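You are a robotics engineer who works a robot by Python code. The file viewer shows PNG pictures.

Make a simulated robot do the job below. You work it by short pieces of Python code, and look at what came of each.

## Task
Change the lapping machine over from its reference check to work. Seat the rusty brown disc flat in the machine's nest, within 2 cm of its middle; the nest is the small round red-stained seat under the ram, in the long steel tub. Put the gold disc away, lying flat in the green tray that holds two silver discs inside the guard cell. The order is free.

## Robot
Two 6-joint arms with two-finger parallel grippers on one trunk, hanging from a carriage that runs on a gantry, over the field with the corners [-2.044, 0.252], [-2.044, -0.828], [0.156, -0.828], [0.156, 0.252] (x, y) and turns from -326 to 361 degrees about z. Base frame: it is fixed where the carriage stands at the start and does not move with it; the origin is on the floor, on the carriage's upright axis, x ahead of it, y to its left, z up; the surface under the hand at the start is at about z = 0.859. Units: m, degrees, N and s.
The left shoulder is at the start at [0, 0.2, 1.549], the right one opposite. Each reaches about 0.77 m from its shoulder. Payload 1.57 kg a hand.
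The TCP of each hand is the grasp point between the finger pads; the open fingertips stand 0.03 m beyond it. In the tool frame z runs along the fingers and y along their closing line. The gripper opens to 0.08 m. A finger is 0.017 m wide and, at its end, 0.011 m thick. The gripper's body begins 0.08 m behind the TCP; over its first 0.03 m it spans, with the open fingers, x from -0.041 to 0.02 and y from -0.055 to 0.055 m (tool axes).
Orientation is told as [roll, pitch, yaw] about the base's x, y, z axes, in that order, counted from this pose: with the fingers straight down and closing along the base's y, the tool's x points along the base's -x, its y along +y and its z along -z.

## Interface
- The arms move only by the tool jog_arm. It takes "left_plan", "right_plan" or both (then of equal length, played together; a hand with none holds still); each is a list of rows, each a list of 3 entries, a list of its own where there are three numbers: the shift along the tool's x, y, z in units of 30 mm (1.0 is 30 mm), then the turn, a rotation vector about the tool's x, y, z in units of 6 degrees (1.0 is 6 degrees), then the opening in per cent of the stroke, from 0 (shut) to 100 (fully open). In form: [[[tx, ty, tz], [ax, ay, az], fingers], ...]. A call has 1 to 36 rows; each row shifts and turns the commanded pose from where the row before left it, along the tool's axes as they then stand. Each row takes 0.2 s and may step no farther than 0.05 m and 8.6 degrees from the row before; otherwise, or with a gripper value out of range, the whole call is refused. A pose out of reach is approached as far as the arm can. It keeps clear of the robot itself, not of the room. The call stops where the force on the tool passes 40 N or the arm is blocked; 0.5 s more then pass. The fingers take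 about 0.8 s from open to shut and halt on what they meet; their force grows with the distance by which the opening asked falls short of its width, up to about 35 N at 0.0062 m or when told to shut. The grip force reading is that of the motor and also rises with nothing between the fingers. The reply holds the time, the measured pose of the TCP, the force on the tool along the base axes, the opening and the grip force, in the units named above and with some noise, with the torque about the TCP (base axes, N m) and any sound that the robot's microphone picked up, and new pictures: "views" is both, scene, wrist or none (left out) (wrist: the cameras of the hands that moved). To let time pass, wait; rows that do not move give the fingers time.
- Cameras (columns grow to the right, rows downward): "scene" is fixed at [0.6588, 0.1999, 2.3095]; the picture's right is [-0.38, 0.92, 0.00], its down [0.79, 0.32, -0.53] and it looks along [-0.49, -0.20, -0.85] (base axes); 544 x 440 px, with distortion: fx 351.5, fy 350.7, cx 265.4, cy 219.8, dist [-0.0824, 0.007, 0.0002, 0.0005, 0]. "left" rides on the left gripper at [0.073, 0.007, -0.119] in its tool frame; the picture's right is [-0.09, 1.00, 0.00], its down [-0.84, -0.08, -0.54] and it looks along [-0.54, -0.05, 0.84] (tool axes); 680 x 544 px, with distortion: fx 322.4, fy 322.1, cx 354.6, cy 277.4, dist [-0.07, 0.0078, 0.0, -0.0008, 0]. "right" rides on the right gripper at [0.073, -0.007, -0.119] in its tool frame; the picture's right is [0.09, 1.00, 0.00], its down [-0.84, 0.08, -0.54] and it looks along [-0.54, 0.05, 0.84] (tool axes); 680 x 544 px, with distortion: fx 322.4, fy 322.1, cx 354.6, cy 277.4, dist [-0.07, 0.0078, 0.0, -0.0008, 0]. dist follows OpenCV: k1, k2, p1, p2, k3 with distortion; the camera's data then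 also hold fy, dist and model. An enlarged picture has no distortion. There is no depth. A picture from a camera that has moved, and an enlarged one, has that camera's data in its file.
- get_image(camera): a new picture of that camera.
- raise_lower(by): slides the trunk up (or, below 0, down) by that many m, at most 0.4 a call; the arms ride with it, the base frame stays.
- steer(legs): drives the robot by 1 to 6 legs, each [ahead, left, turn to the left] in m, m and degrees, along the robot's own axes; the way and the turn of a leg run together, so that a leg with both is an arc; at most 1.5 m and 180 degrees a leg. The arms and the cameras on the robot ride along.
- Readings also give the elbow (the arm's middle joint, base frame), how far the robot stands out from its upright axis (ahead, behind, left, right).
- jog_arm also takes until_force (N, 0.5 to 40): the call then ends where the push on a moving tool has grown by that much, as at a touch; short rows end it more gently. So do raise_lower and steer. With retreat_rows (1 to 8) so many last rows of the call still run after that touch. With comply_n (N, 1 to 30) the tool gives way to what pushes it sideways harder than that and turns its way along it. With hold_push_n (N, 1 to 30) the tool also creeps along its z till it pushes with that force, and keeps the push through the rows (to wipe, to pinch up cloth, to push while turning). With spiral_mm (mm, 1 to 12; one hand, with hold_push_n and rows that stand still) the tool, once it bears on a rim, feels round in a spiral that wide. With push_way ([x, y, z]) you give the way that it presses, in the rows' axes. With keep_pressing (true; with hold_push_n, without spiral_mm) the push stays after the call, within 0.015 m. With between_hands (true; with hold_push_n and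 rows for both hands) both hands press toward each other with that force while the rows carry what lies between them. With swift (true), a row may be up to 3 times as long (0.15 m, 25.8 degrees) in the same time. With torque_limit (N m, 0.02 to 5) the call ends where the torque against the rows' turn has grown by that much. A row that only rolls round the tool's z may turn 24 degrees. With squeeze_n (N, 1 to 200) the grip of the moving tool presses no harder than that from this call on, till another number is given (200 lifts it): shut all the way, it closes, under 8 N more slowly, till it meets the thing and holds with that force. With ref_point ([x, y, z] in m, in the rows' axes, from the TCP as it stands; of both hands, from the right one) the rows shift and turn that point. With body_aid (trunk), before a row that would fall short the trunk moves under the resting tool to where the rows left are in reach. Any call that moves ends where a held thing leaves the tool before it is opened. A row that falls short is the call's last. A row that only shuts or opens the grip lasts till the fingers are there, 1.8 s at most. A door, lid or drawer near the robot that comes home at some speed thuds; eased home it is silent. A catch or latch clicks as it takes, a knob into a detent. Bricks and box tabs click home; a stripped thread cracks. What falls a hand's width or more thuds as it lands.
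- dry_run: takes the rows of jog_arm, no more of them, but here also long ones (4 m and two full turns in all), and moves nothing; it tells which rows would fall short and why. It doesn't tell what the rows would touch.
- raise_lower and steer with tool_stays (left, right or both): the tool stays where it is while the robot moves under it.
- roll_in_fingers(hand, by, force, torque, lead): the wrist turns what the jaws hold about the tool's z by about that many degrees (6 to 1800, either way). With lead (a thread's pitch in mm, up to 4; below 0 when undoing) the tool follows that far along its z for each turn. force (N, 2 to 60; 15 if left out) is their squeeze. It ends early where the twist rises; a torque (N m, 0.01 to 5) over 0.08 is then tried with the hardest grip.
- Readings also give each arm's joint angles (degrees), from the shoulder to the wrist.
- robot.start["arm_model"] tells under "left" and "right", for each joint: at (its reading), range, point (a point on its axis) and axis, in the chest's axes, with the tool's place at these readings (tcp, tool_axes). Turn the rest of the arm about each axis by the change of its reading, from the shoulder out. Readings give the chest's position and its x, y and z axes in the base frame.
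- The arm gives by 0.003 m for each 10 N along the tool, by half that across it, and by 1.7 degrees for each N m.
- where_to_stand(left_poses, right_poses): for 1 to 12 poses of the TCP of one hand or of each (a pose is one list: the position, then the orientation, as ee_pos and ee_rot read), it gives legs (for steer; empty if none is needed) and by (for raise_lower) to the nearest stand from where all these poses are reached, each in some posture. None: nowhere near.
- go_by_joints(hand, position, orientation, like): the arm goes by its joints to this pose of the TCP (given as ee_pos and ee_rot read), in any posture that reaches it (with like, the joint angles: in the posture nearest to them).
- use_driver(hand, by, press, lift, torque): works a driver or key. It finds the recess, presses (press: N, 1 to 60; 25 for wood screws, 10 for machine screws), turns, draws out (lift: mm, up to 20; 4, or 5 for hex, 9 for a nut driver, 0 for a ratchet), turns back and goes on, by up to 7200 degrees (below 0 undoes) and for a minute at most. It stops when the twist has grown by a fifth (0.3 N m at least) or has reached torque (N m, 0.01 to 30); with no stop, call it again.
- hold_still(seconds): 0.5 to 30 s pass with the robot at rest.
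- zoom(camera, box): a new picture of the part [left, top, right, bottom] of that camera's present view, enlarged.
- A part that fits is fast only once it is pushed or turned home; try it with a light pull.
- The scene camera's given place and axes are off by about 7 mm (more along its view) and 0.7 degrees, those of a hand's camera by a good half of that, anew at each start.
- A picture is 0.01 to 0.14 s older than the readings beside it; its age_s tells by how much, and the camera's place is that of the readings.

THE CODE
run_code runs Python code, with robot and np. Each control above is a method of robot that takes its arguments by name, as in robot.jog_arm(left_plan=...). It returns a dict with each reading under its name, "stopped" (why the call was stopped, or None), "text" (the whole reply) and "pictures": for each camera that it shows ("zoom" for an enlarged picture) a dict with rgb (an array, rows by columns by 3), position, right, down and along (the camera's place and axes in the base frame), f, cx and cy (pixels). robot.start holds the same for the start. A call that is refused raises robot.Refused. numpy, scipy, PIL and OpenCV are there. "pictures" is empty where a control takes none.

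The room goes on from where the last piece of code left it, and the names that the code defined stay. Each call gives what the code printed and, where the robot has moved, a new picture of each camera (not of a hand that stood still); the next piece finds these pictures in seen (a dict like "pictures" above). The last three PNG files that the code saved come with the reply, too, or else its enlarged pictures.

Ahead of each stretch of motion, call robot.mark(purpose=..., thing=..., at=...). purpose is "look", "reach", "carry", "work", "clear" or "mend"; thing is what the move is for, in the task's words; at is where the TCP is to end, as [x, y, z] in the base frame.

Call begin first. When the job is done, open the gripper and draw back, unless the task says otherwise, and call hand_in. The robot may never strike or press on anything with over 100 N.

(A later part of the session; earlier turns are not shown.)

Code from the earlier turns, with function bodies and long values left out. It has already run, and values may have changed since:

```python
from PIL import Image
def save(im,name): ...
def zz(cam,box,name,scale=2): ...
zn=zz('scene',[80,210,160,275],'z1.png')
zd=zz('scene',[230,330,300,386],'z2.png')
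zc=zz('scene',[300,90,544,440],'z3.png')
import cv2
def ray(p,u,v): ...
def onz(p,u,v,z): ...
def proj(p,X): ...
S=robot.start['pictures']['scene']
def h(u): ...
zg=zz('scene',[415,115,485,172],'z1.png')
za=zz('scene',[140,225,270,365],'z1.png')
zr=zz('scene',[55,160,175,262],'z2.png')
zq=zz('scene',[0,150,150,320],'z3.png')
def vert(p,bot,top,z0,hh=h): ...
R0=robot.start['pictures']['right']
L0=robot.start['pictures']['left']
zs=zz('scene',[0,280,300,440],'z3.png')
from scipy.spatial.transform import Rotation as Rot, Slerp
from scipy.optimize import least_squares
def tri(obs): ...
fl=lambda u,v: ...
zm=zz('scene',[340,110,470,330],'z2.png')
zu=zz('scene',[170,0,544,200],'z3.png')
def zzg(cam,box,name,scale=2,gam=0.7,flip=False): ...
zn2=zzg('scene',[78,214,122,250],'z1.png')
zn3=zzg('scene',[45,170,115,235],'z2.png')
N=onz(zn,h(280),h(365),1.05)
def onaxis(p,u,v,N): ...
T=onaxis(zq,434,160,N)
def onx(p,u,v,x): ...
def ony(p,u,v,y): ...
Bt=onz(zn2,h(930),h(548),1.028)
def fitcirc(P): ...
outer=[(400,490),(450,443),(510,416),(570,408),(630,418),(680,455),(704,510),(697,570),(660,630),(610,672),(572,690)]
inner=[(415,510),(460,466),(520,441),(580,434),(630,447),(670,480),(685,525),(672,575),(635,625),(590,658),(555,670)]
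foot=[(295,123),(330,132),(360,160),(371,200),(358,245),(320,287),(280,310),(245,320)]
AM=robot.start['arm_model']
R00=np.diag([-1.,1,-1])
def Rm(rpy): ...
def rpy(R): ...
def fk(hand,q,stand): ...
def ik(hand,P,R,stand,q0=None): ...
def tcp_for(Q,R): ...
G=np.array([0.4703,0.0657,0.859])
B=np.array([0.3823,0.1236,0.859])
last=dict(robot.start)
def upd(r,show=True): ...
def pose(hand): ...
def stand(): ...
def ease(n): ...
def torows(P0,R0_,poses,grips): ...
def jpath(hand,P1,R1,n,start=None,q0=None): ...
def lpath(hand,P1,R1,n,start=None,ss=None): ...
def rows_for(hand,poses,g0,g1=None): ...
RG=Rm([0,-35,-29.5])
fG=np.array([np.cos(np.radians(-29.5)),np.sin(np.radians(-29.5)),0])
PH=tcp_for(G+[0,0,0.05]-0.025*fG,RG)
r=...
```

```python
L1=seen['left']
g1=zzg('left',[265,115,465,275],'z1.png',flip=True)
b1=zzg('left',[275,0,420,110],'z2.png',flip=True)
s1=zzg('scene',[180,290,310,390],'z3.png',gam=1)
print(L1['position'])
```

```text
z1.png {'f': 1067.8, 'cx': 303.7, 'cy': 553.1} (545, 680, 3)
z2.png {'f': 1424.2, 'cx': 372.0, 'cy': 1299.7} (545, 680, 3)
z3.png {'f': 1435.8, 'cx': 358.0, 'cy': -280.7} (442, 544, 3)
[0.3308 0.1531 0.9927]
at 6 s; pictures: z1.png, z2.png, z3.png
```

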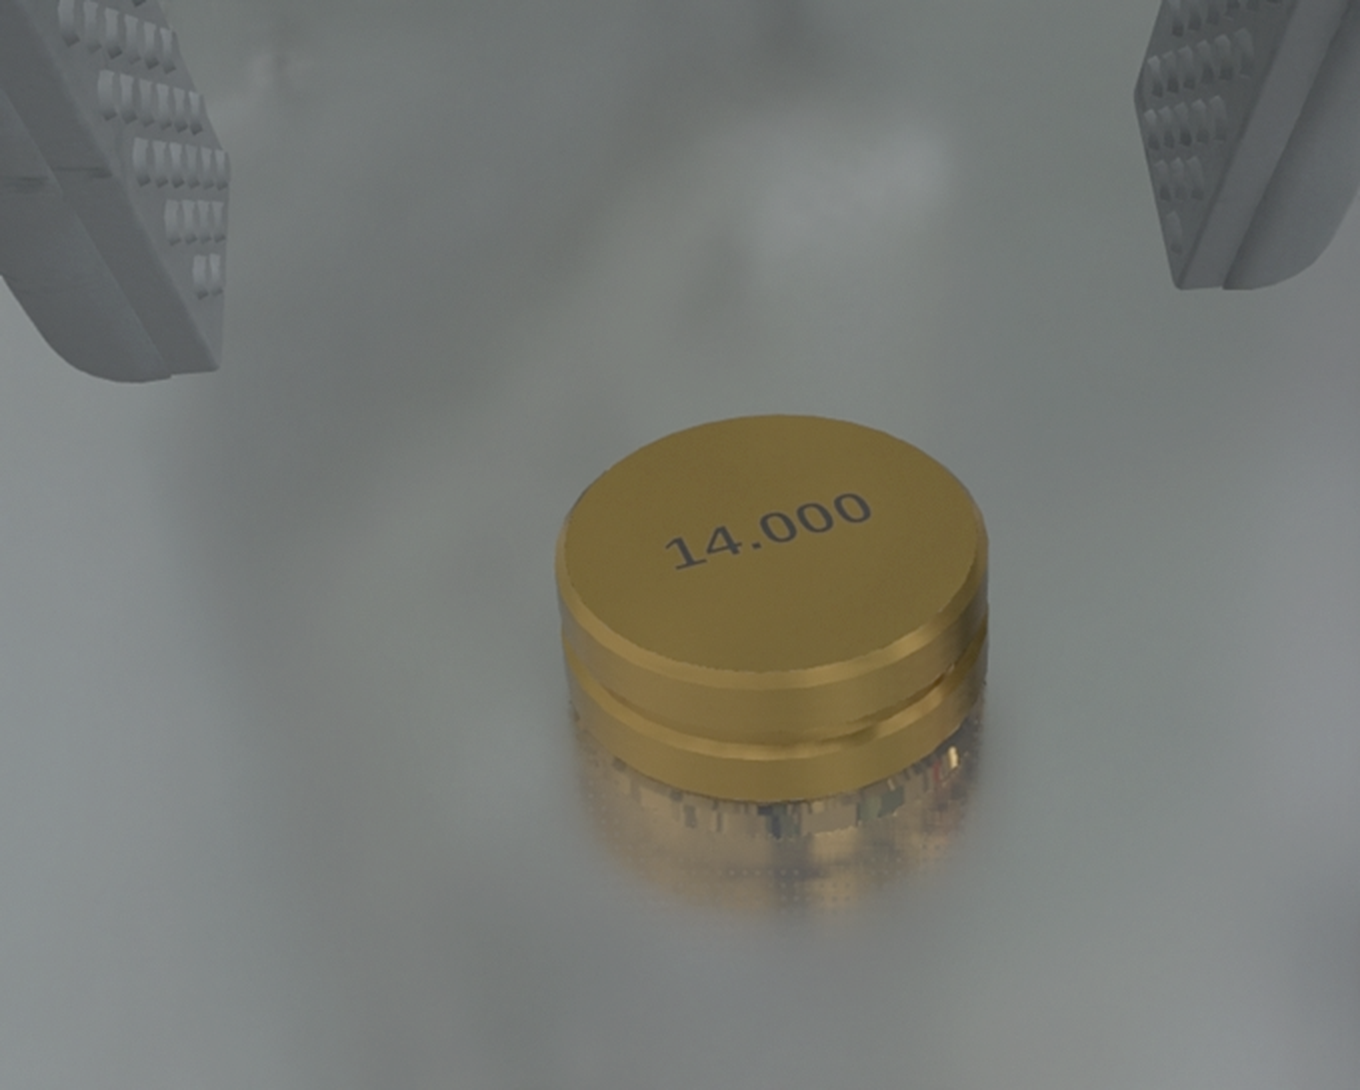

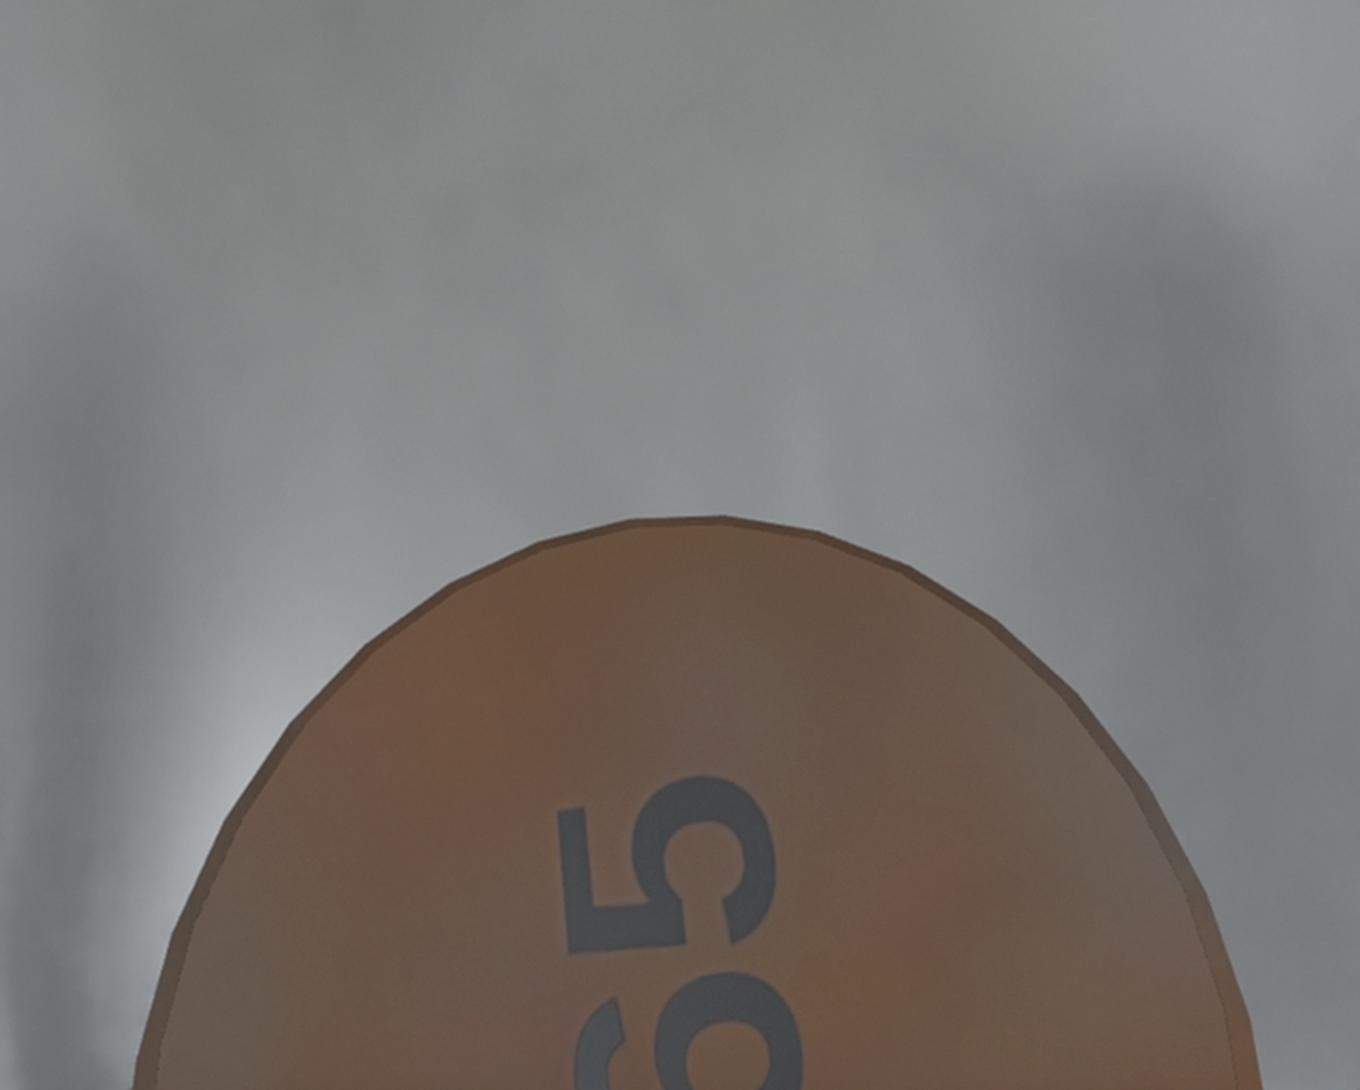

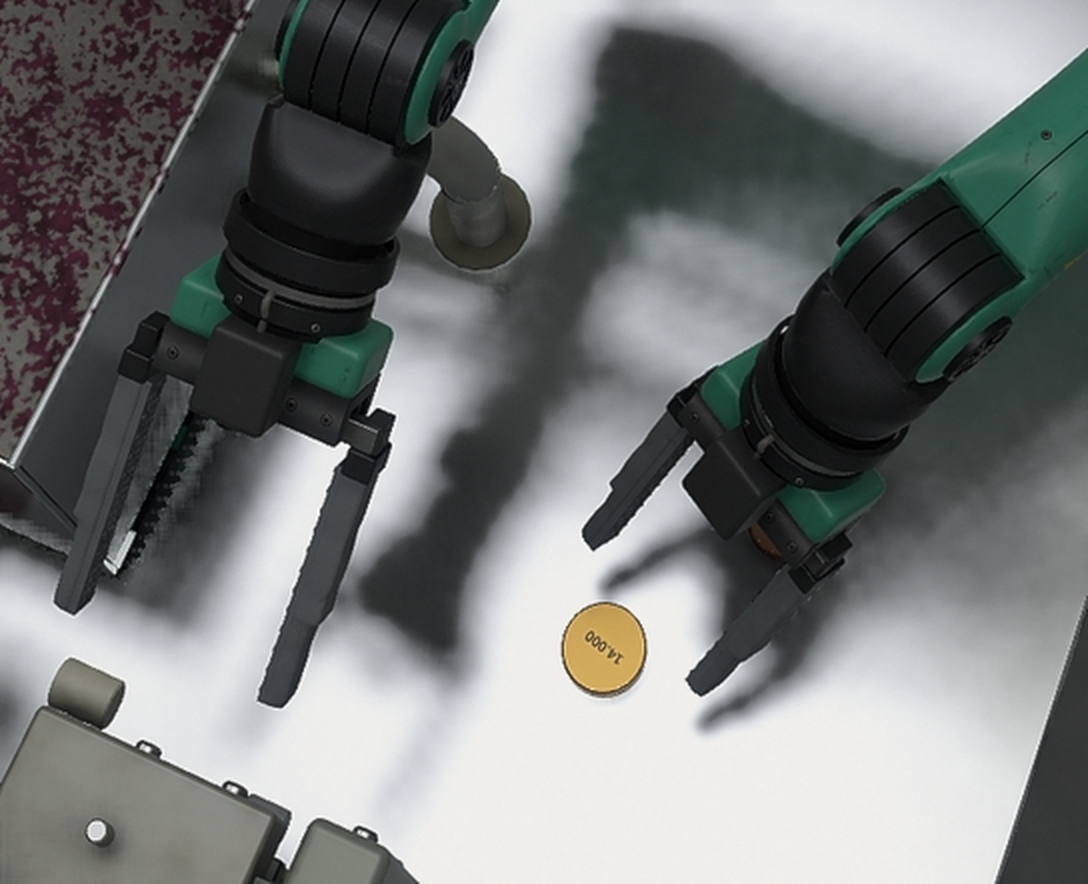

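```python
def F(u,v): return (679-h(u),544-h(v))
top=[(566,550),(585,490),(640,447),(710,421),(780,414),(860,425),(930,460),(975,515),(965,580),(915,630),(840,663),(760,671),(670,657),(600,617)]
for z in (0.868,0.873,0.878):
    print(z,fitcirc([onz(g1,*F(u,v),z) for u,v in top]),fitcirc([onz(b1,*F(u,v),z-0.001) for u,v in [(133,1085),(172,935),(290,725),(450,583),(630,519),(820,533),(995,620),(1150,790),(1252,1020)]]))
print(tri([(g1,*F(770,530)),(zd,h(344),h(551))]))
P,R=pose('left'); w=last['left_grip_width']
for (u,v),y,x in (((218,369),1,1),((1180,289),-1,1),((230,158),1,-1),((1135,97),-1,-1)):
    o,d=ray(g1,*F(u,v)); o=R.T@(o-P); d=R.T@d
    print('tip corner in tool frame at z=.03',o+(0.03-o[2])/d[2]*d,' at y',o+(y*w/2-o[1])/d[1]*d)
for y in (1,-1):
    print((proj(s1,P+R@np.array([-0.0085,y*w/2,0.03]))+.5)*2-.5)
P,R=pose('right')
for y in (1,-1):
    print((proj(s1,P+R@np.array([-0.0085,y*0.04,0.03]))+.5)*2-.5)
```

```text
0.868 (array([0.4725, 0.0632]), np.float64(0.019524935668905997), np.float64(0.00020470647636618565)) (array([0.3817, 0.1229]), np.float64(0.020462269522530538), np.float64(4.041363217171826e-05))
0.873 (array([0.4668, 0.0668]), np.float64(0.018742059338949957), np.float64(0.00019649851821196992)) (array([0.3797, 0.1241]), np.float64(0.019648336765069815), np.float64(3.88060891259083e-05))
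0.878 (array([0.4611, 0.0704]), np.float64(0.017959183009004495), np.float64(0.0001882905600577492)) (array([0.3777, 0.1253]), np.float64(0.018834404007613794), np.float64(3.71985460800895e-05))
(array([0.4699, 0.0652, 0.8705]), [0.0003, 0.0003])
tip corner in tool frame at z=.03 [0.0094 0.0402 0.03  ]  at y [0.0224 0.0335 0.0005]
tip corner in tool frame at z=.03 [ 0.0096 -0.0316  0.03  ]  at y [ 0.0064 -0.0335  0.0371]
tip corner in tool frame at z=.03 [-0.0082  0.04    0.03  ]  at y [0.008  0.0334 0.0011]
tip corner in tool frame at z=.03 [-0.0071 -0.0314  0.03  ]  at y [-0.0116 -0.0335  0.038 ]
[667.5282 675.1654]
[578.7057 551.5371]
[237.7127 698.6543]
[ 60.1712 615.9   ]
at 6 s; pictures: none, as the robot has not moved
```

```python
G=np.array([0.4705,0.0595,0.859])
PG=tcp_for(G+[0,0,0.003]-0.003*fG,RG)
robot.mark(purpose='reach',thing='gold disc',at=PG.tolist())
rows=rows_for('left',lpath('left',PG,RG,7),85,75)
rows+=[[[0,0,0],[0,0,0],75],[[0,0,0],[0,0,0],0]]
r=upd(robot.jog_arm(left_plan=rows,squeeze_n=25))
g2=zzg('left',[265,140,465,300],'z1.png',flip=True)
```

```text
time_s: 10.4
left_ee_pos: [0.4591, 0.0667, 0.8907]
left_ee_rot: [0.3, -35.0, -29.8]
left_force: [0.0, 0.4, 0.7]
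left_mean force: [-0.03, -0.11, 0.17]
left_ft_torque: [-0.01, 0.03, -0.04]
left_grip_width: 0.0002
left_finger_force: 6.8
left_joint angles: [-30.1, 26.8, 0.0, 44.1, -1.0, -35.9, 1.2]
left_elbow: [0.1615, 0.2358, 1.1851]
right_ee_pos: [0.5402, -0.0811, 1.0909]
right_ee_rot: [0.0, -57.6, -0.2]
right_force: [-0.2, -0.2, 0.8]
right_mean force: [-0.07, -0.17, -0.05]
right_ft_torque: [-0.01, 0.0, -0.02]
right_grip_width: 0.0799
right_finger_force: 0.2
right_joint angles: [0.0, 12.9, 0.0, 99.7, 0.0, -55.0, 0.0]
right_elbow: [0.1205, -0.0808, 1.1513]
left joints allow a turn about the tool's z of: [170.0, -170.0]
trunk travel left (down, up): [-0.439, 0.197]
robot x, y, heading: [0.0202, 0.1211, -0.1]
stands out: [0.55, 0.094, 0.286, 0.263]
chest position: [0.0193, 0.1183, 1.439]
chest axes: [[1.0, -0.0019, 0.0], [0.0019, 1.0, 0.0], [0.0, 0.0, 1.0]]
z1.png {'f': 1074.0, 'cx': 303.6, 'cy': 468.5} (545, 680, 3)
at 10 s; pictures: scene, left, z1.png
```

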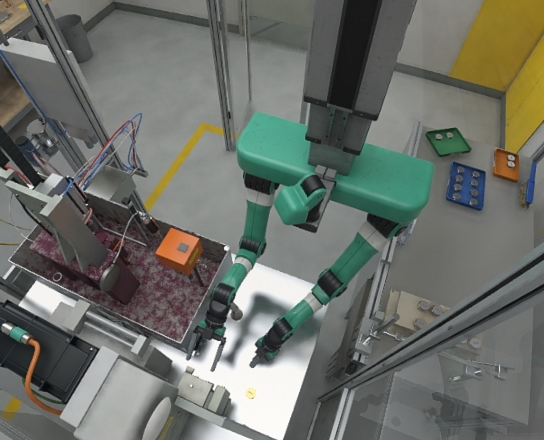

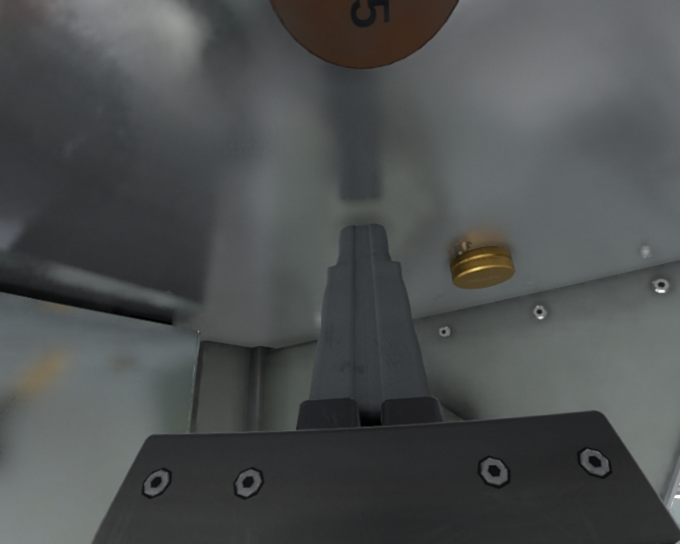

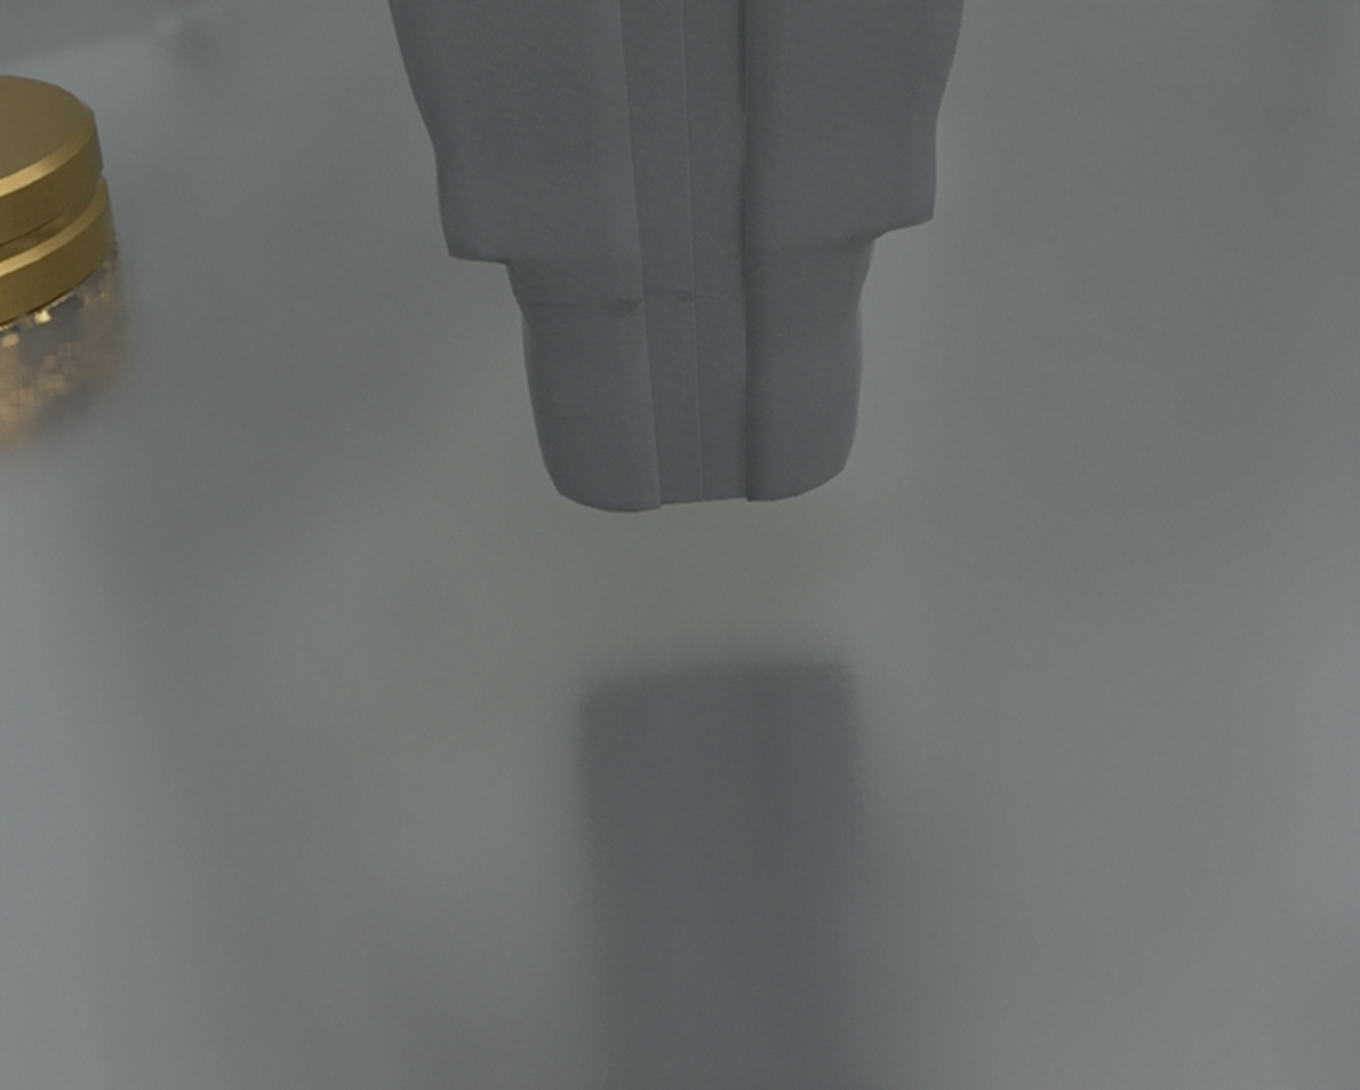

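```python
L2=seen['left']; P2,R2=pose('left')
P1,R1=np.array([0.4388, 0.0839, 0.9391]),Rm([-0.3, -34.9, -29.4])
P0,R0t=np.array(robot.start['left_ee_pos']),Rm(robot.start['left_ee_rot'])
g3=zzg('left',[410,215,570,343],'z1.png',flip=True)
b2=zzg('left',[260,0,470,160],'z2.png',flip=True)
s2=zzg('scene',[180,310,310,415],'z3.png',gam=1)
```

```text
z1.png {'f': 1304.9, 'cx': -224.8, 'cy': 265.7} (545, 680, 3)
z2.png {'f': 980.8, 'cx': 304.7, 'cy': 903.3} (545, 680, 3)
z3.png {'f': 1397.7, 'cx': 356.3, 'cy': -361.6} (442, 544, 3)
at 10 s; pictures: z1.png, z2.png, z3.png
```

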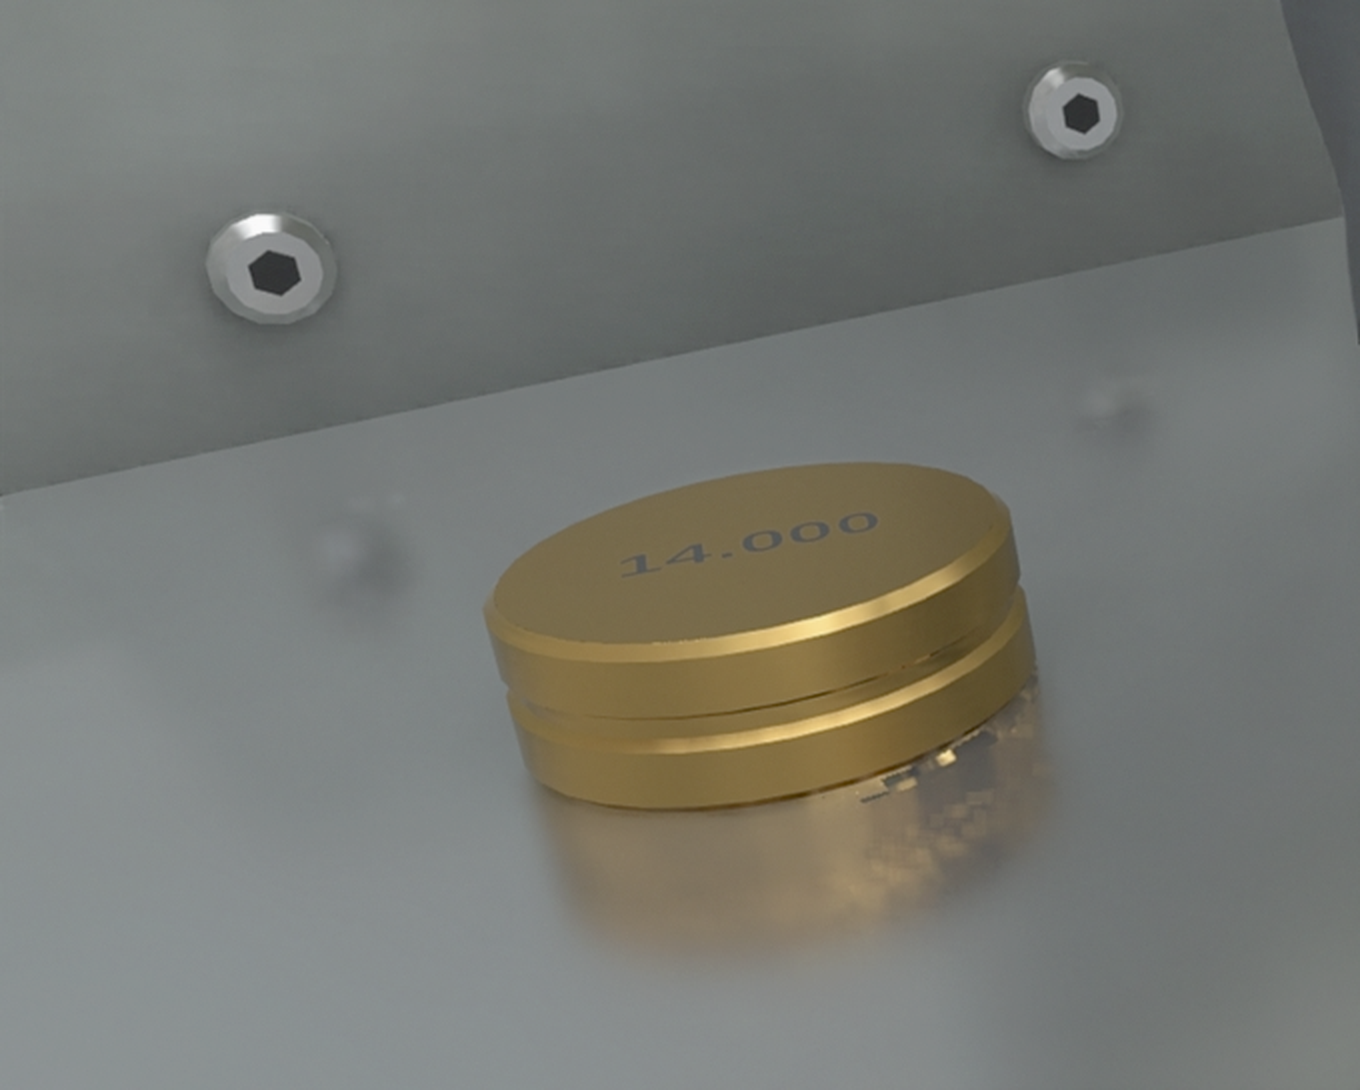

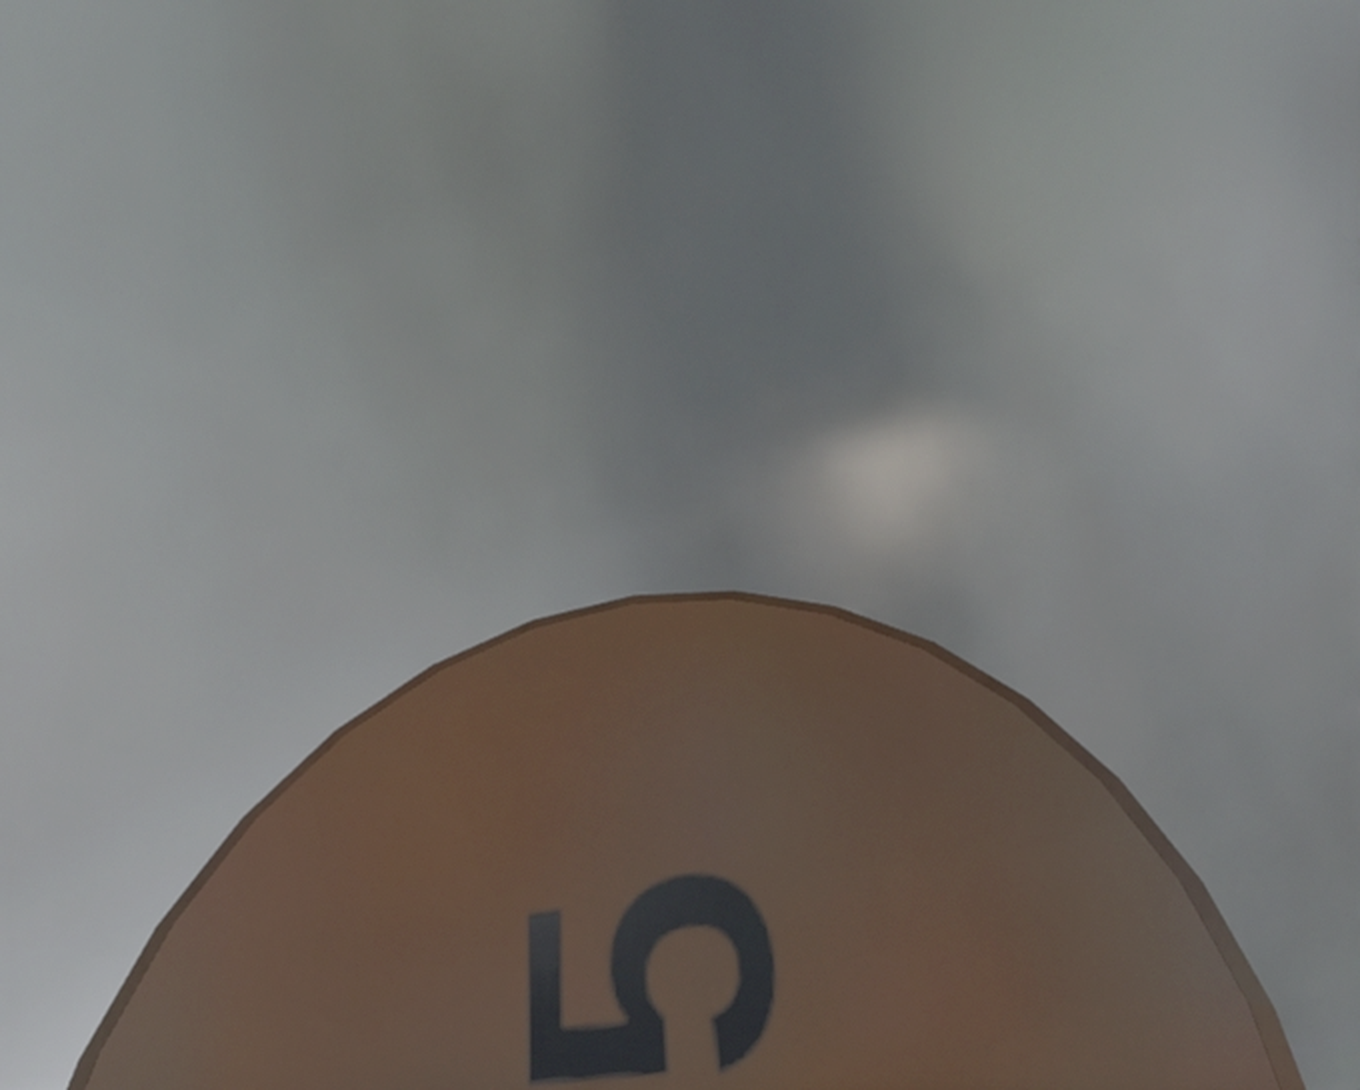

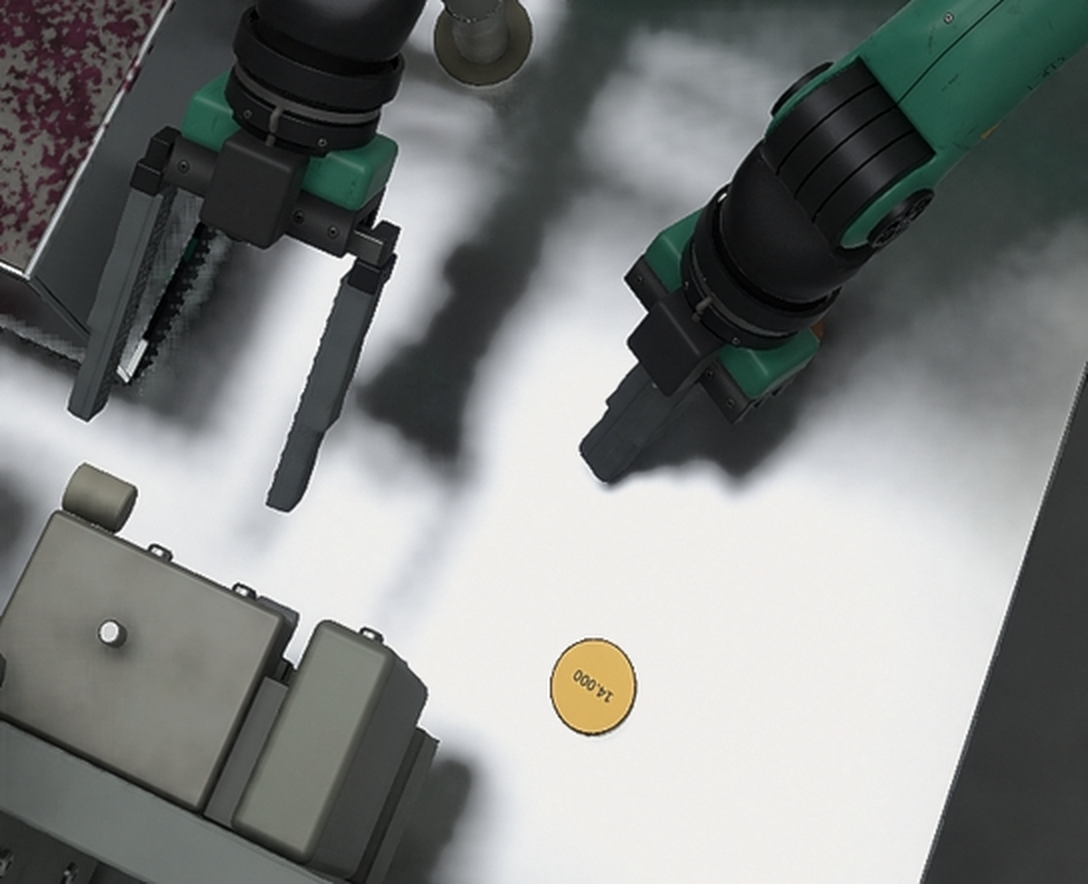

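```python
R1p=robot.get_image(camera='right')['pictures']['right']
rt=zzg('right',[250,160,480,344],'z1.png',flip=True)
from PIL import ImageDraw
def patches(items,name,rad=12,sc=8):
    W=2*rad*sc; n=len(items); cols=6; im=Image.new('RGB',(cols*W,((n+cols-1)//cols)*W))
    for i,(p,u,v) in enumerate(items):
        iu,iv=int(round(u)),int(round(v))
        c=Image.fromarray(p['rgb']).crop((iu-rad,iv-rad,iu+rad,iv+rad)).resize((W,W),Image.BICUBIC)
        d=ImageDraw.Draw(c); x=(u-iu+rad+.5)*sc;y=(v-iv+rad+.5)*sc; d.ellipse((x-2,y-2,x+2,y+2),fill='red'); d.text((2,2),f'{i} {u:.1f},{v:.1f}',fill='yellow')
        im.paste(c,((i%cols)*W,(i//cols)*W))
    im.save(name)
def dark(p,u,v):
    g=p['rgb'].astype(np.float32).mean(2); iu,iv=int(round(u)),int(round(v))
    c=cv2.resize(g[iv-8:iv+9,iu-8:iu+9],None,fx=10,fy=10,interpolation=cv2.INTER_CUBIC)
    d=cv2.GaussianBlur(c,(0,0),8)-cv2.GaussianBlur(c,(0,0),22); s=d[60:110,60:110]; y,x=np.unravel_index(s.argmin(),s.shape)
    return (p,iu-8+(x+60.5)/10-.5,iv-8+(y+60.5)/10-.5)
scr={'a':[(L1,431,296),(L2,444,331),(R1p,582,54)],'b':[(L1,513,277),(L2,541,312),(R1p,667,68)],'c':[(L1,615,249),(L2,660,286)],'o':[(L1,371,312),(R1p,490,42)],
'd':[(R0,559,33),(L0,42,57),(R1p,407,144),(L1,347,421)],'e':[(R0,643,47),(L0,123,40),(R1p,514,153),(L1,417,417)],'f':[(R1p,408,49),(L1,342,355)],
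'g':[(R0,558,229),(L0,30,244),(R1p,389,384)],'h':[(R0,602,233),(L0,70,240),(R1p,444,386)],'i':[(R0,668,101),(L0,119,91),(R1p,534,227)]}
scr={k:[dark(*o) for o in v] for k,v in scr.items()}
patches([o for v in scr.values() for o in v],'z2.png')
for k,v in scr.items(): print(k,tri(v))
five={'5a':((568,953),(531,1081)),'5b':((558,811),(528,914)),'v1':((630,519),(634,596)),'v2':((820,533),(837,607)),'v3':((1150,790),(1203,880)),'v4':((172,935),(80,1060))}
for k,(a,b) in five.items(): print(k,tri([(b1,*F(*a)),(b2,*F(*b))]))
```

```text
z1.png {'f': 935.4, 'cx': 308.1, 'cy': 348.5} (545, 680, 3)
a (array([0.5995, 0.0625, 0.9064]), [0.0051, 0.0129, 0.0179])
b (array([0.6004, 0.1321, 0.9048]), [0.0043, 0.013, 0.0172])
c (array([0.6614, 0.2134, 0.8784]), [0.0003, 0.0003])
o (array([ 0.6058, -0.0005,  0.9112]), [0.0105, 0.0105])
d (array([ 0.609 , -0.0485,  1.0012]), [0.0013, 0.0024, 0.0025, 0.0043])
e (array([0.6087, 0.0267, 0.9997]), [0.0016, 0.0014, 0.0026, 0.0044])
f (array([ 0.6122, -0.053 ,  0.9353]), [0.003, 0.003])
g (array([ 0.5973, -0.0515,  1.1573]), [0.0012, 0.0013, 0.0011])
h (array([ 0.5972, -0.0158,  1.1572]), [0.001, 0.0009, 0.001])
i (array([0.5933, 0.0335, 1.0513]), [0.0011, 0.0005, 0.0013])
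5a (array([0.3907, 0.1229, 0.8628]), [0.0005, 0.0005])
5b (array([0.3932, 0.1214, 0.8667]), [0.0006, 0.0006])
v1 (array([0.3974, 0.1144, 0.8723]), [0.0006, 0.0006])
v2 (array([0.3871, 0.1121, 0.8823]), [0.0006, 0.0006])
v3 (array([0.3762, 0.1061, 0.8772]), [0.0007, 0.0007])
v4 (array([0.3978, 0.1358, 0.8674]), [0.0006, 0.0006])
at 10 s; pictures: z1.png, z2.png
```

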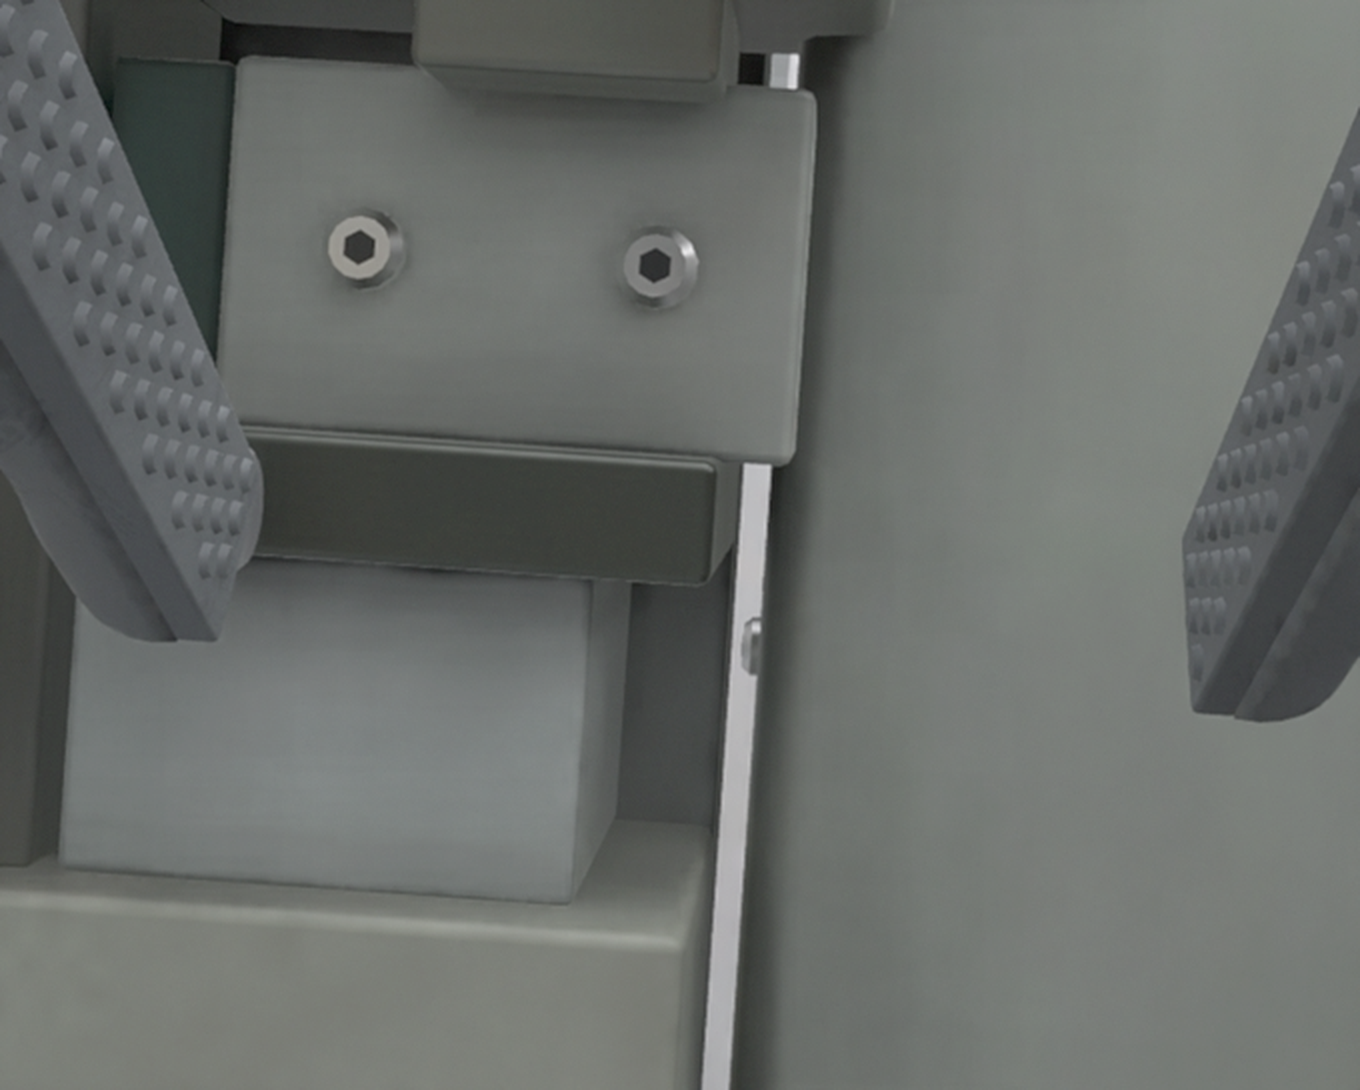

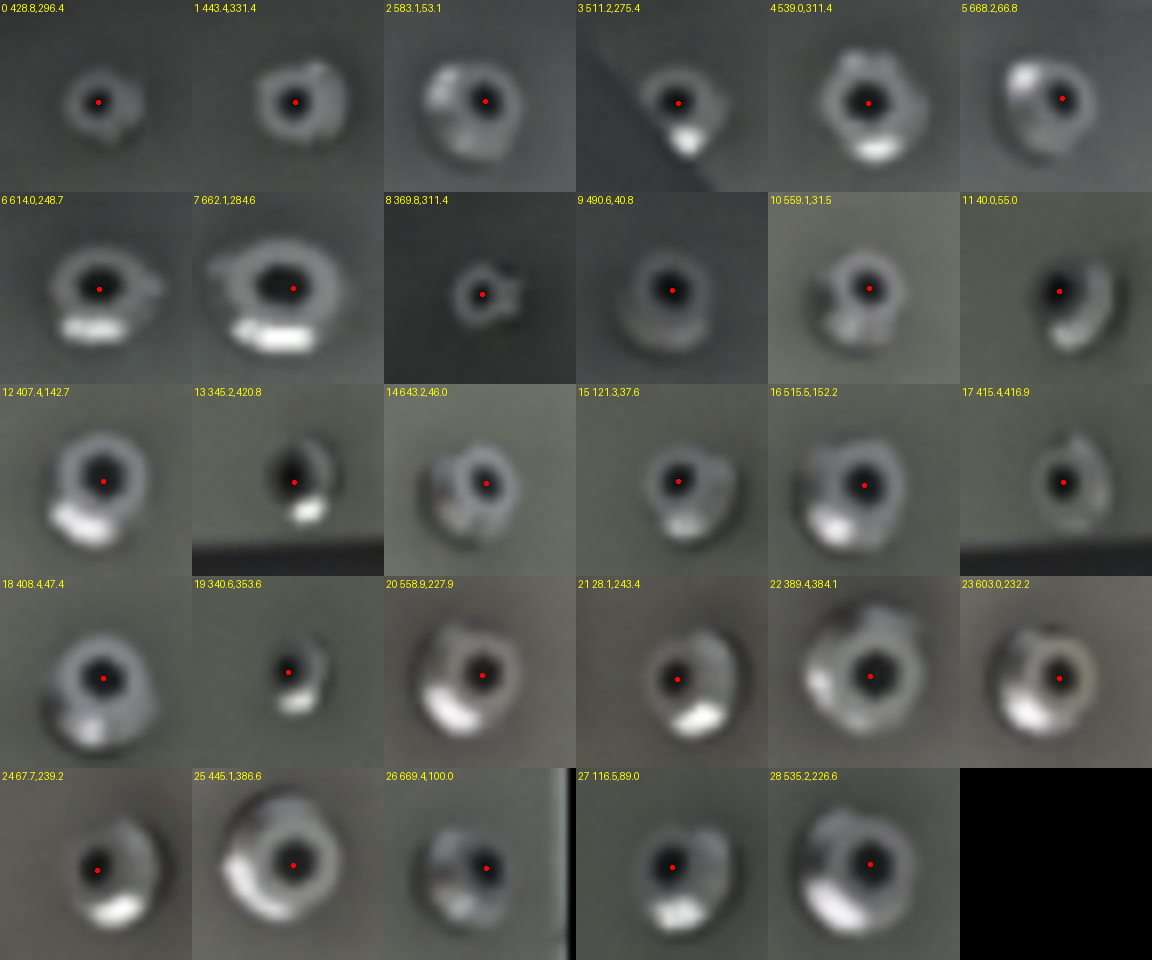

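```python
ro,ra,rb=scr['o'][1],scr['a'][2],scr['b'][2]
scr2=dict(scr); scr2.pop('o')
scr2['a']=[scr['a'][0],(g3,*F(1080,113)),ro]; scr2['b']=[scr['b'][0],(g3,*F(274,272)),ra]; scr2['c']=[scr['c'][0],(L2,661,284.4),rb]
PR1,RR1=pose('right'); PR0,RR0=np.array(robot.start['right_ee_pos']),Rm(robot.start['right_ee_rot'])
views={}
def reg(cam,st,*ps):
    for p in ps: views[id(p)]=(cam,st)
reg('left','l0',L0);reg('left','l1',L1,g1,b1);reg('left','l2',L2,g2,g3,b2);reg('right','r0',R0);reg('right','r1',R1p,rt)
reg('scene',None,S,zd,za,zs,s1,s2,zn,zn2,zn3,zq,zr,zg,zm,zc,zu)
tool={'l0':(P0,R0t),'l1':(P1,R1),'l2':(P2,R2),'r0':(PR0,RR0),'r1':(PR1,RR1)}
pts=dict(scr2)
for k,(a,b) in five.items(): pts[k]=[(b1,*F(*a)),(b2,*F(*b))]
pts['gold1']=[(g1,*F(769,531)),(zd,h(344),h(551)),(s1,h(604),h(648))]
pts['gold2']=[(g3,*F(752,544)),(s2,h(593),h(686))]
pts['pin']=[(R0,*fl(293,547)),(L0,*fl(1216,523)),(s2,h(109),h(632))]
pts['tubc']=[(R0,*fl(487,992)),(za,h(392),h(738))]
# tip obs: picture,u,v,tool pose,y,corner(0 lower,1 upper)
tips=[(g1,*F(218,369),'l1',.0669/2,0),(g1,*F(1180,289),'l1',-.0669/2,0),(g1,*F(230,158),'l1',.0669/2,1),(g1,*F(1135,97),'l1',-.0669/2,1),(g2,*F(703,501),'l2',0,0),
(L0,*fl(465,649),'l0',.04,0),(L0,*fl(805,620),'l0',-.04,0),
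(rt,*F(217,640),'r1',.04,0),(rt,*F(1195,711),'r1',-.04,0),(rt,*F(1183,540),'r1',-.04,1),(rt,*F(260,470),'r1',.04,1),
(s1,h(686),h(682),'l1',.0669/2,1),(s1,h(594),h(549),'l1',-.0669/2,1),(s1,h(258),h(700),'r1',.04,1),(s1,h(74),h(614),'r1',-.04,1),(s2,h(591),h(468),'l2',0,1),(zd,h(603),h(884),'l0',-.04,1)]
def corr(p,c):
    q=dict(p); A=np.array([p['right'],p['down'],p['along']]).T
    q['position']=p['position']+A@c[:3]; A2=A@Rot.from_rotvec(c[3:]).as_matrix(); q['right'],q['down'],q['along']=A2.T; return q
cams=['scene','left','right']
def BA(extra=None,verbose=True):
    sts=list(tool); names=list(pts)
    x0=np.r_[np.zeros(18+6*len(sts)),[0.0085,0.03,-0.0085,0.03],np.concatenate([tri(pts[k])[0] for k in names])]
    def un(x):
        C={c:x[6*i:6*i+6] for i,c in enumerate(cams)}; E={s:x[18+6*i:24+6*i] for i,s in enumerate(sts)}; E[None]=np.zeros(6); n=18+6*len(sts)
        return C,E,x[n:n+4],{k:x[n+4+3*i:n+7+3*i] for i,k in enumerate(names)}
    def f(x):
        C,E,T,X=un(x); res=[]; cache={}
        def cp(p,e=True):
            key=(id(p),e)
            if key not in cache:
                c,s=views[id(p)]; cache[key]=corr(p,C[c]+(E[s] if e else 0))
            return cache[key]
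        for k in names:
            for p,u,v in pts[k]: res+=list((proj(cp(p),X[k])-[u,v])/(0.7 if p['f']<400 else 1.0))
        for p,u,v,s,y,c in tips:
            P,R=tool[s]; res+=list((proj(cp(p,False),P+R@np.array([T[2*c],y,T[2*c+1]]))-[u,v])/1.5)
        res+=list(C['scene']/np.array([.005,.005,.01,.008,.008,.008]))
        for c in cams[1:]: res+=list(C[c]/np.array([.003,.003,.006,.005,.005,.005]))
        for s in sts: res+=list(E[s]/np.array([.0006]*3+[.0015]*3))
        res+=[(T[0]+T[2])/.001,(T[1]-T[3])/.001]
        if extra: res+=extra(X)
        return np.array(res)
    s=least_squares(f,x0,x_scale=0.001,loss='soft_l1'); C,E,T,X=un(s.x)
    sd=un(np.sqrt(np.diag(np.linalg.inv(s.jac.T@s.jac))))
    print('rms',np.sqrt(np.mean(s.fun**2)),'max',np.abs(s.fun).max()); print(C);print('tip',T,sd[2])
    if verbose:
        for k in names: print(k,X[k],sd[3][k])
    return C,E,T,X
ex=lambda X:[(X['gold1'][2]-X['gold2'][2])/.0002,(X['5a'][2]-X['5b'][2])/.0002]+[(X[k][2]+.001-X['5a'][2])/.0005 for k in('v1','v2','v3','v4')]
C,E,T,X=BA(ex)
def cc(p,cam=None):
    c,s=views.get(id(p),(cam,None)) if cam is None else (cam,None); return corr(p,C[c]+E[s])
print('gold1',fitcirc([onz(cc(g1),*F(u,v),X['gold1'][2]) for u,v in top]))
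top2=[(495,598),(520,555),(600,508),(700,476),(840,462),(940,472),(1000,510),(975,550),(880,598),(760,630),(630,643),(530,630)]
print('gold2',fitcirc([onz(cc(g3),*F(u,v),X['gold2'][2]) for u,v in top2]))
print('brown',fitcirc([onz(cc(b1),*F(u,v),X['v1'][2]) for u,v in [(133,1085),(172,935),(290,725),(450,583),(630,519),(820,533),(995,620),(1150,790),(1252,1020)]]))
Q=P2+R2@np.array([T[0],0,T[1]]);print('tip now',Q)
o,d=ray(cc(g2),*F(715,668)); t=((Q-o)[:2]@d[:2])/(d[:2]@d[:2]); print('table by mirror',((o+t*d)[2]+Q[2])/2)
```

```text
rms 0.8648351692580206 max 9.533887354715413
{'scene': array([-0.0005, -0.0019,  0.0082, -0.0018, -0.0042,  0.0009]), 'left': array([-0.0031,  0.0013,  0.0076, -0.003 , -0.0043, -0.0061]), 'right': array([-0.0011,  0.    ,  0.0058, -0.0036, -0.0043,  0.0065])}
tip [ 0.0082  0.0259 -0.0081  0.0265] [0.0005 0.0017 0.0005 0.0017]
a [0.6717 0.0272 0.8788] [0.0023 0.0009 0.0018]
b [0.6717 0.1162 0.8764] [0.0026 0.0008 0.0018]
c [0.6715 0.2063 0.8739] [0.0032 0.0013 0.002 ]
d [ 0.6128 -0.0519  1.0041] [0.0016 0.0007 0.0014]
e [0.6129 0.0224 1.0026] [0.0016 0.0006 0.0014]
f [ 0.6126 -0.0553  0.9386] [0.0019 0.0008 0.0016]
g [ 0.602  -0.0542  1.1596] [0.0016 0.0006 0.0013]
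h [ 0.602  -0.0187  1.1596] [0.0016 0.0006 0.0013]
i [0.5978 0.0302 1.0549] [0.0016 0.0006 0.0014]
5a [0.3906 0.1172 0.8706] [0.0013 0.0007 0.0021]
5b [0.3946 0.1151 0.8706] [0.0013 0.0008 0.0021]
v1 [0.4023 0.1065 0.8695] [0.0014 0.0008 0.0022]
v2 [0.3973 0.1005 0.8696] [0.0013 0.0009 0.0022]
v3 [0.3828 0.096  0.8696] [0.0012 0.0009 0.0022]
v4 [0.3999 0.1285 0.8696] [0.0013 0.0007 0.0021]
gold1 [0.4709 0.059  0.8723] [0.0013 0.0007 0.0016]
gold2 [0.5628 0.0934 0.8722] [0.002  0.0006 0.0016]
pin [ 0.6344 -0.0516  1.1894] [0.0017 0.0007 0.0014]
tubc [ 0.5282 -0.1706  1.0958] [0.0018 0.0007 0.0015]
gold1 (array([0.471 , 0.0589]), np.float64(0.018737363523839794), np.float64(0.00016529251543044357))
gold2 (array([0.5628, 0.0935]), np.float64(0.01900664023644814), np.float64(0.0004665262288790664))
brown (array([0.3848, 0.1157]), np.float64(0.019823315794292504), np.float64(3.1897653669961464e-05))
tip now [0.4662 0.0628 0.8648]
table by mirror 0.8587262462589855
at 10 s; pictures: none, as the robot has not moved
```

```python
TIP=np.array([0.0082,0,0.026])
def tcp_for(Q,R): return np.array(Q)-R@TIP
def fdir(y): return np.array([np.cos(np.radians(y)),np.sin(np.radians(y)),0])
G=np.array([0.5628,0.0935,0.8587]); RG=Rm([0,-35,-25.8]); fG=fdir(-25.8)
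st=stand(); st2=[st[0]+0.085]+st[1:]
print(ik('left',tcp_for(G+[0,0,.002],RG),RG,st2))
PHl=tcp_for(G+[0,0,0.022]-0.012*fG,RG)-[0.085,0,0]
pr,rr,_=fk('right',[-7,-8,0,126,0,-54,0],st); print(pr,rpy(rr),pr+rr@np.array([0.073,-0.007,-0.119]))
lrows=rows_for('left',lpath('left',PHl,RG,7),20,75); rrows=rows_for('right',jpath('right',pr,rr,7),100,80)
print(robot.dry_run(left_plan=lrows,right_plan=rrows)['text'])
robot.mark(purpose='mend',thing='gold disc',at=tcp_for(G+[0,0,.002],RG).tolist())
r=upd(robot.jog_arm(left_plan=lrows,right_plan=rrows),False); print(r['stopped'])
if not r['stopped']:
    r=upd(robot.steer(legs=[[0.085,0,0]]))
g4=zzg('left',[265,130,465,290],'z1.png',flip=True)
s3=zzg('scene',[200,335,300,416],'z2.png',gam=1)
```

```text
(array([-26.1,  26. ,   0. ,  44.4,  -0.4, -35.4,   0.7]), 0.0)
[ 0.4324 -0.0313  1.1167] [  0.0033 -63.9956   6.8907] [ 0.2953 -0.0549  1.1032]
right [ -0.3  13.1   0.   99.5  -0.4 -55.    0.4] 0.1 [ -7.  -8.   0. 126.   0. -54.   0.] 0.0
every row is in reach
None
time_s: 13.9
left_ee_pos: [0.5433, 0.1013, 0.9065]
left_ee_rot: [0.0, -34.9, -25.9]
left_force: [-0.4, 0.9, -0.2]
left_ft_torque: [0.02, -0.02, 0.01]
left_grip_width: 0.0595
left_finger_force: 0.0
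left_joint angles: [-26.5, 20.1, 0.0, 59.7, -0.7, -44.8, 1.1]
left_elbow: [0.2242, 0.2591, 1.1655]
right_ee_pos: [0.5161, -0.0318, 1.1156]
right_ee_rot: [0.0, -63.9, 6.8]
right_force: [-0.5, 1.1, -0.4]
right_ft_torque: [0.02, 0.01, 0.0]
right_grip_width: 0.063
right_finger_force: 0.0
right_joint angles: [-6.7, -8.3, 0.0, 126.1, 0.2, -54.0, -0.2]
right_elbow: [0.0932, -0.0826, 1.1348]
trunk travel left (down, up): [-0.439, 0.197]
robot x, y, heading: [0.102, 0.1209, -0.1]
stands out: [0.478, 0.094, 0.284, 0.27]
chest position: [0.1037, 0.1181, 1.4391]
chest axes: [[1.0, -0.0019, 0.0001], [0.0019, 1.0, 0.0], [-0.0001, 0.0, 1.0]]
z1.png {'f': 1072.0, 'cx': 303.7, 'cy': 502.7} (545, 680, 3)
z2.png {'f': 1802.0, 'cx': 353.8, 'cy': -597.2} (442, 544, 3)
at 14 s; pictures: scene, right, left, z1.png, z2.png
```

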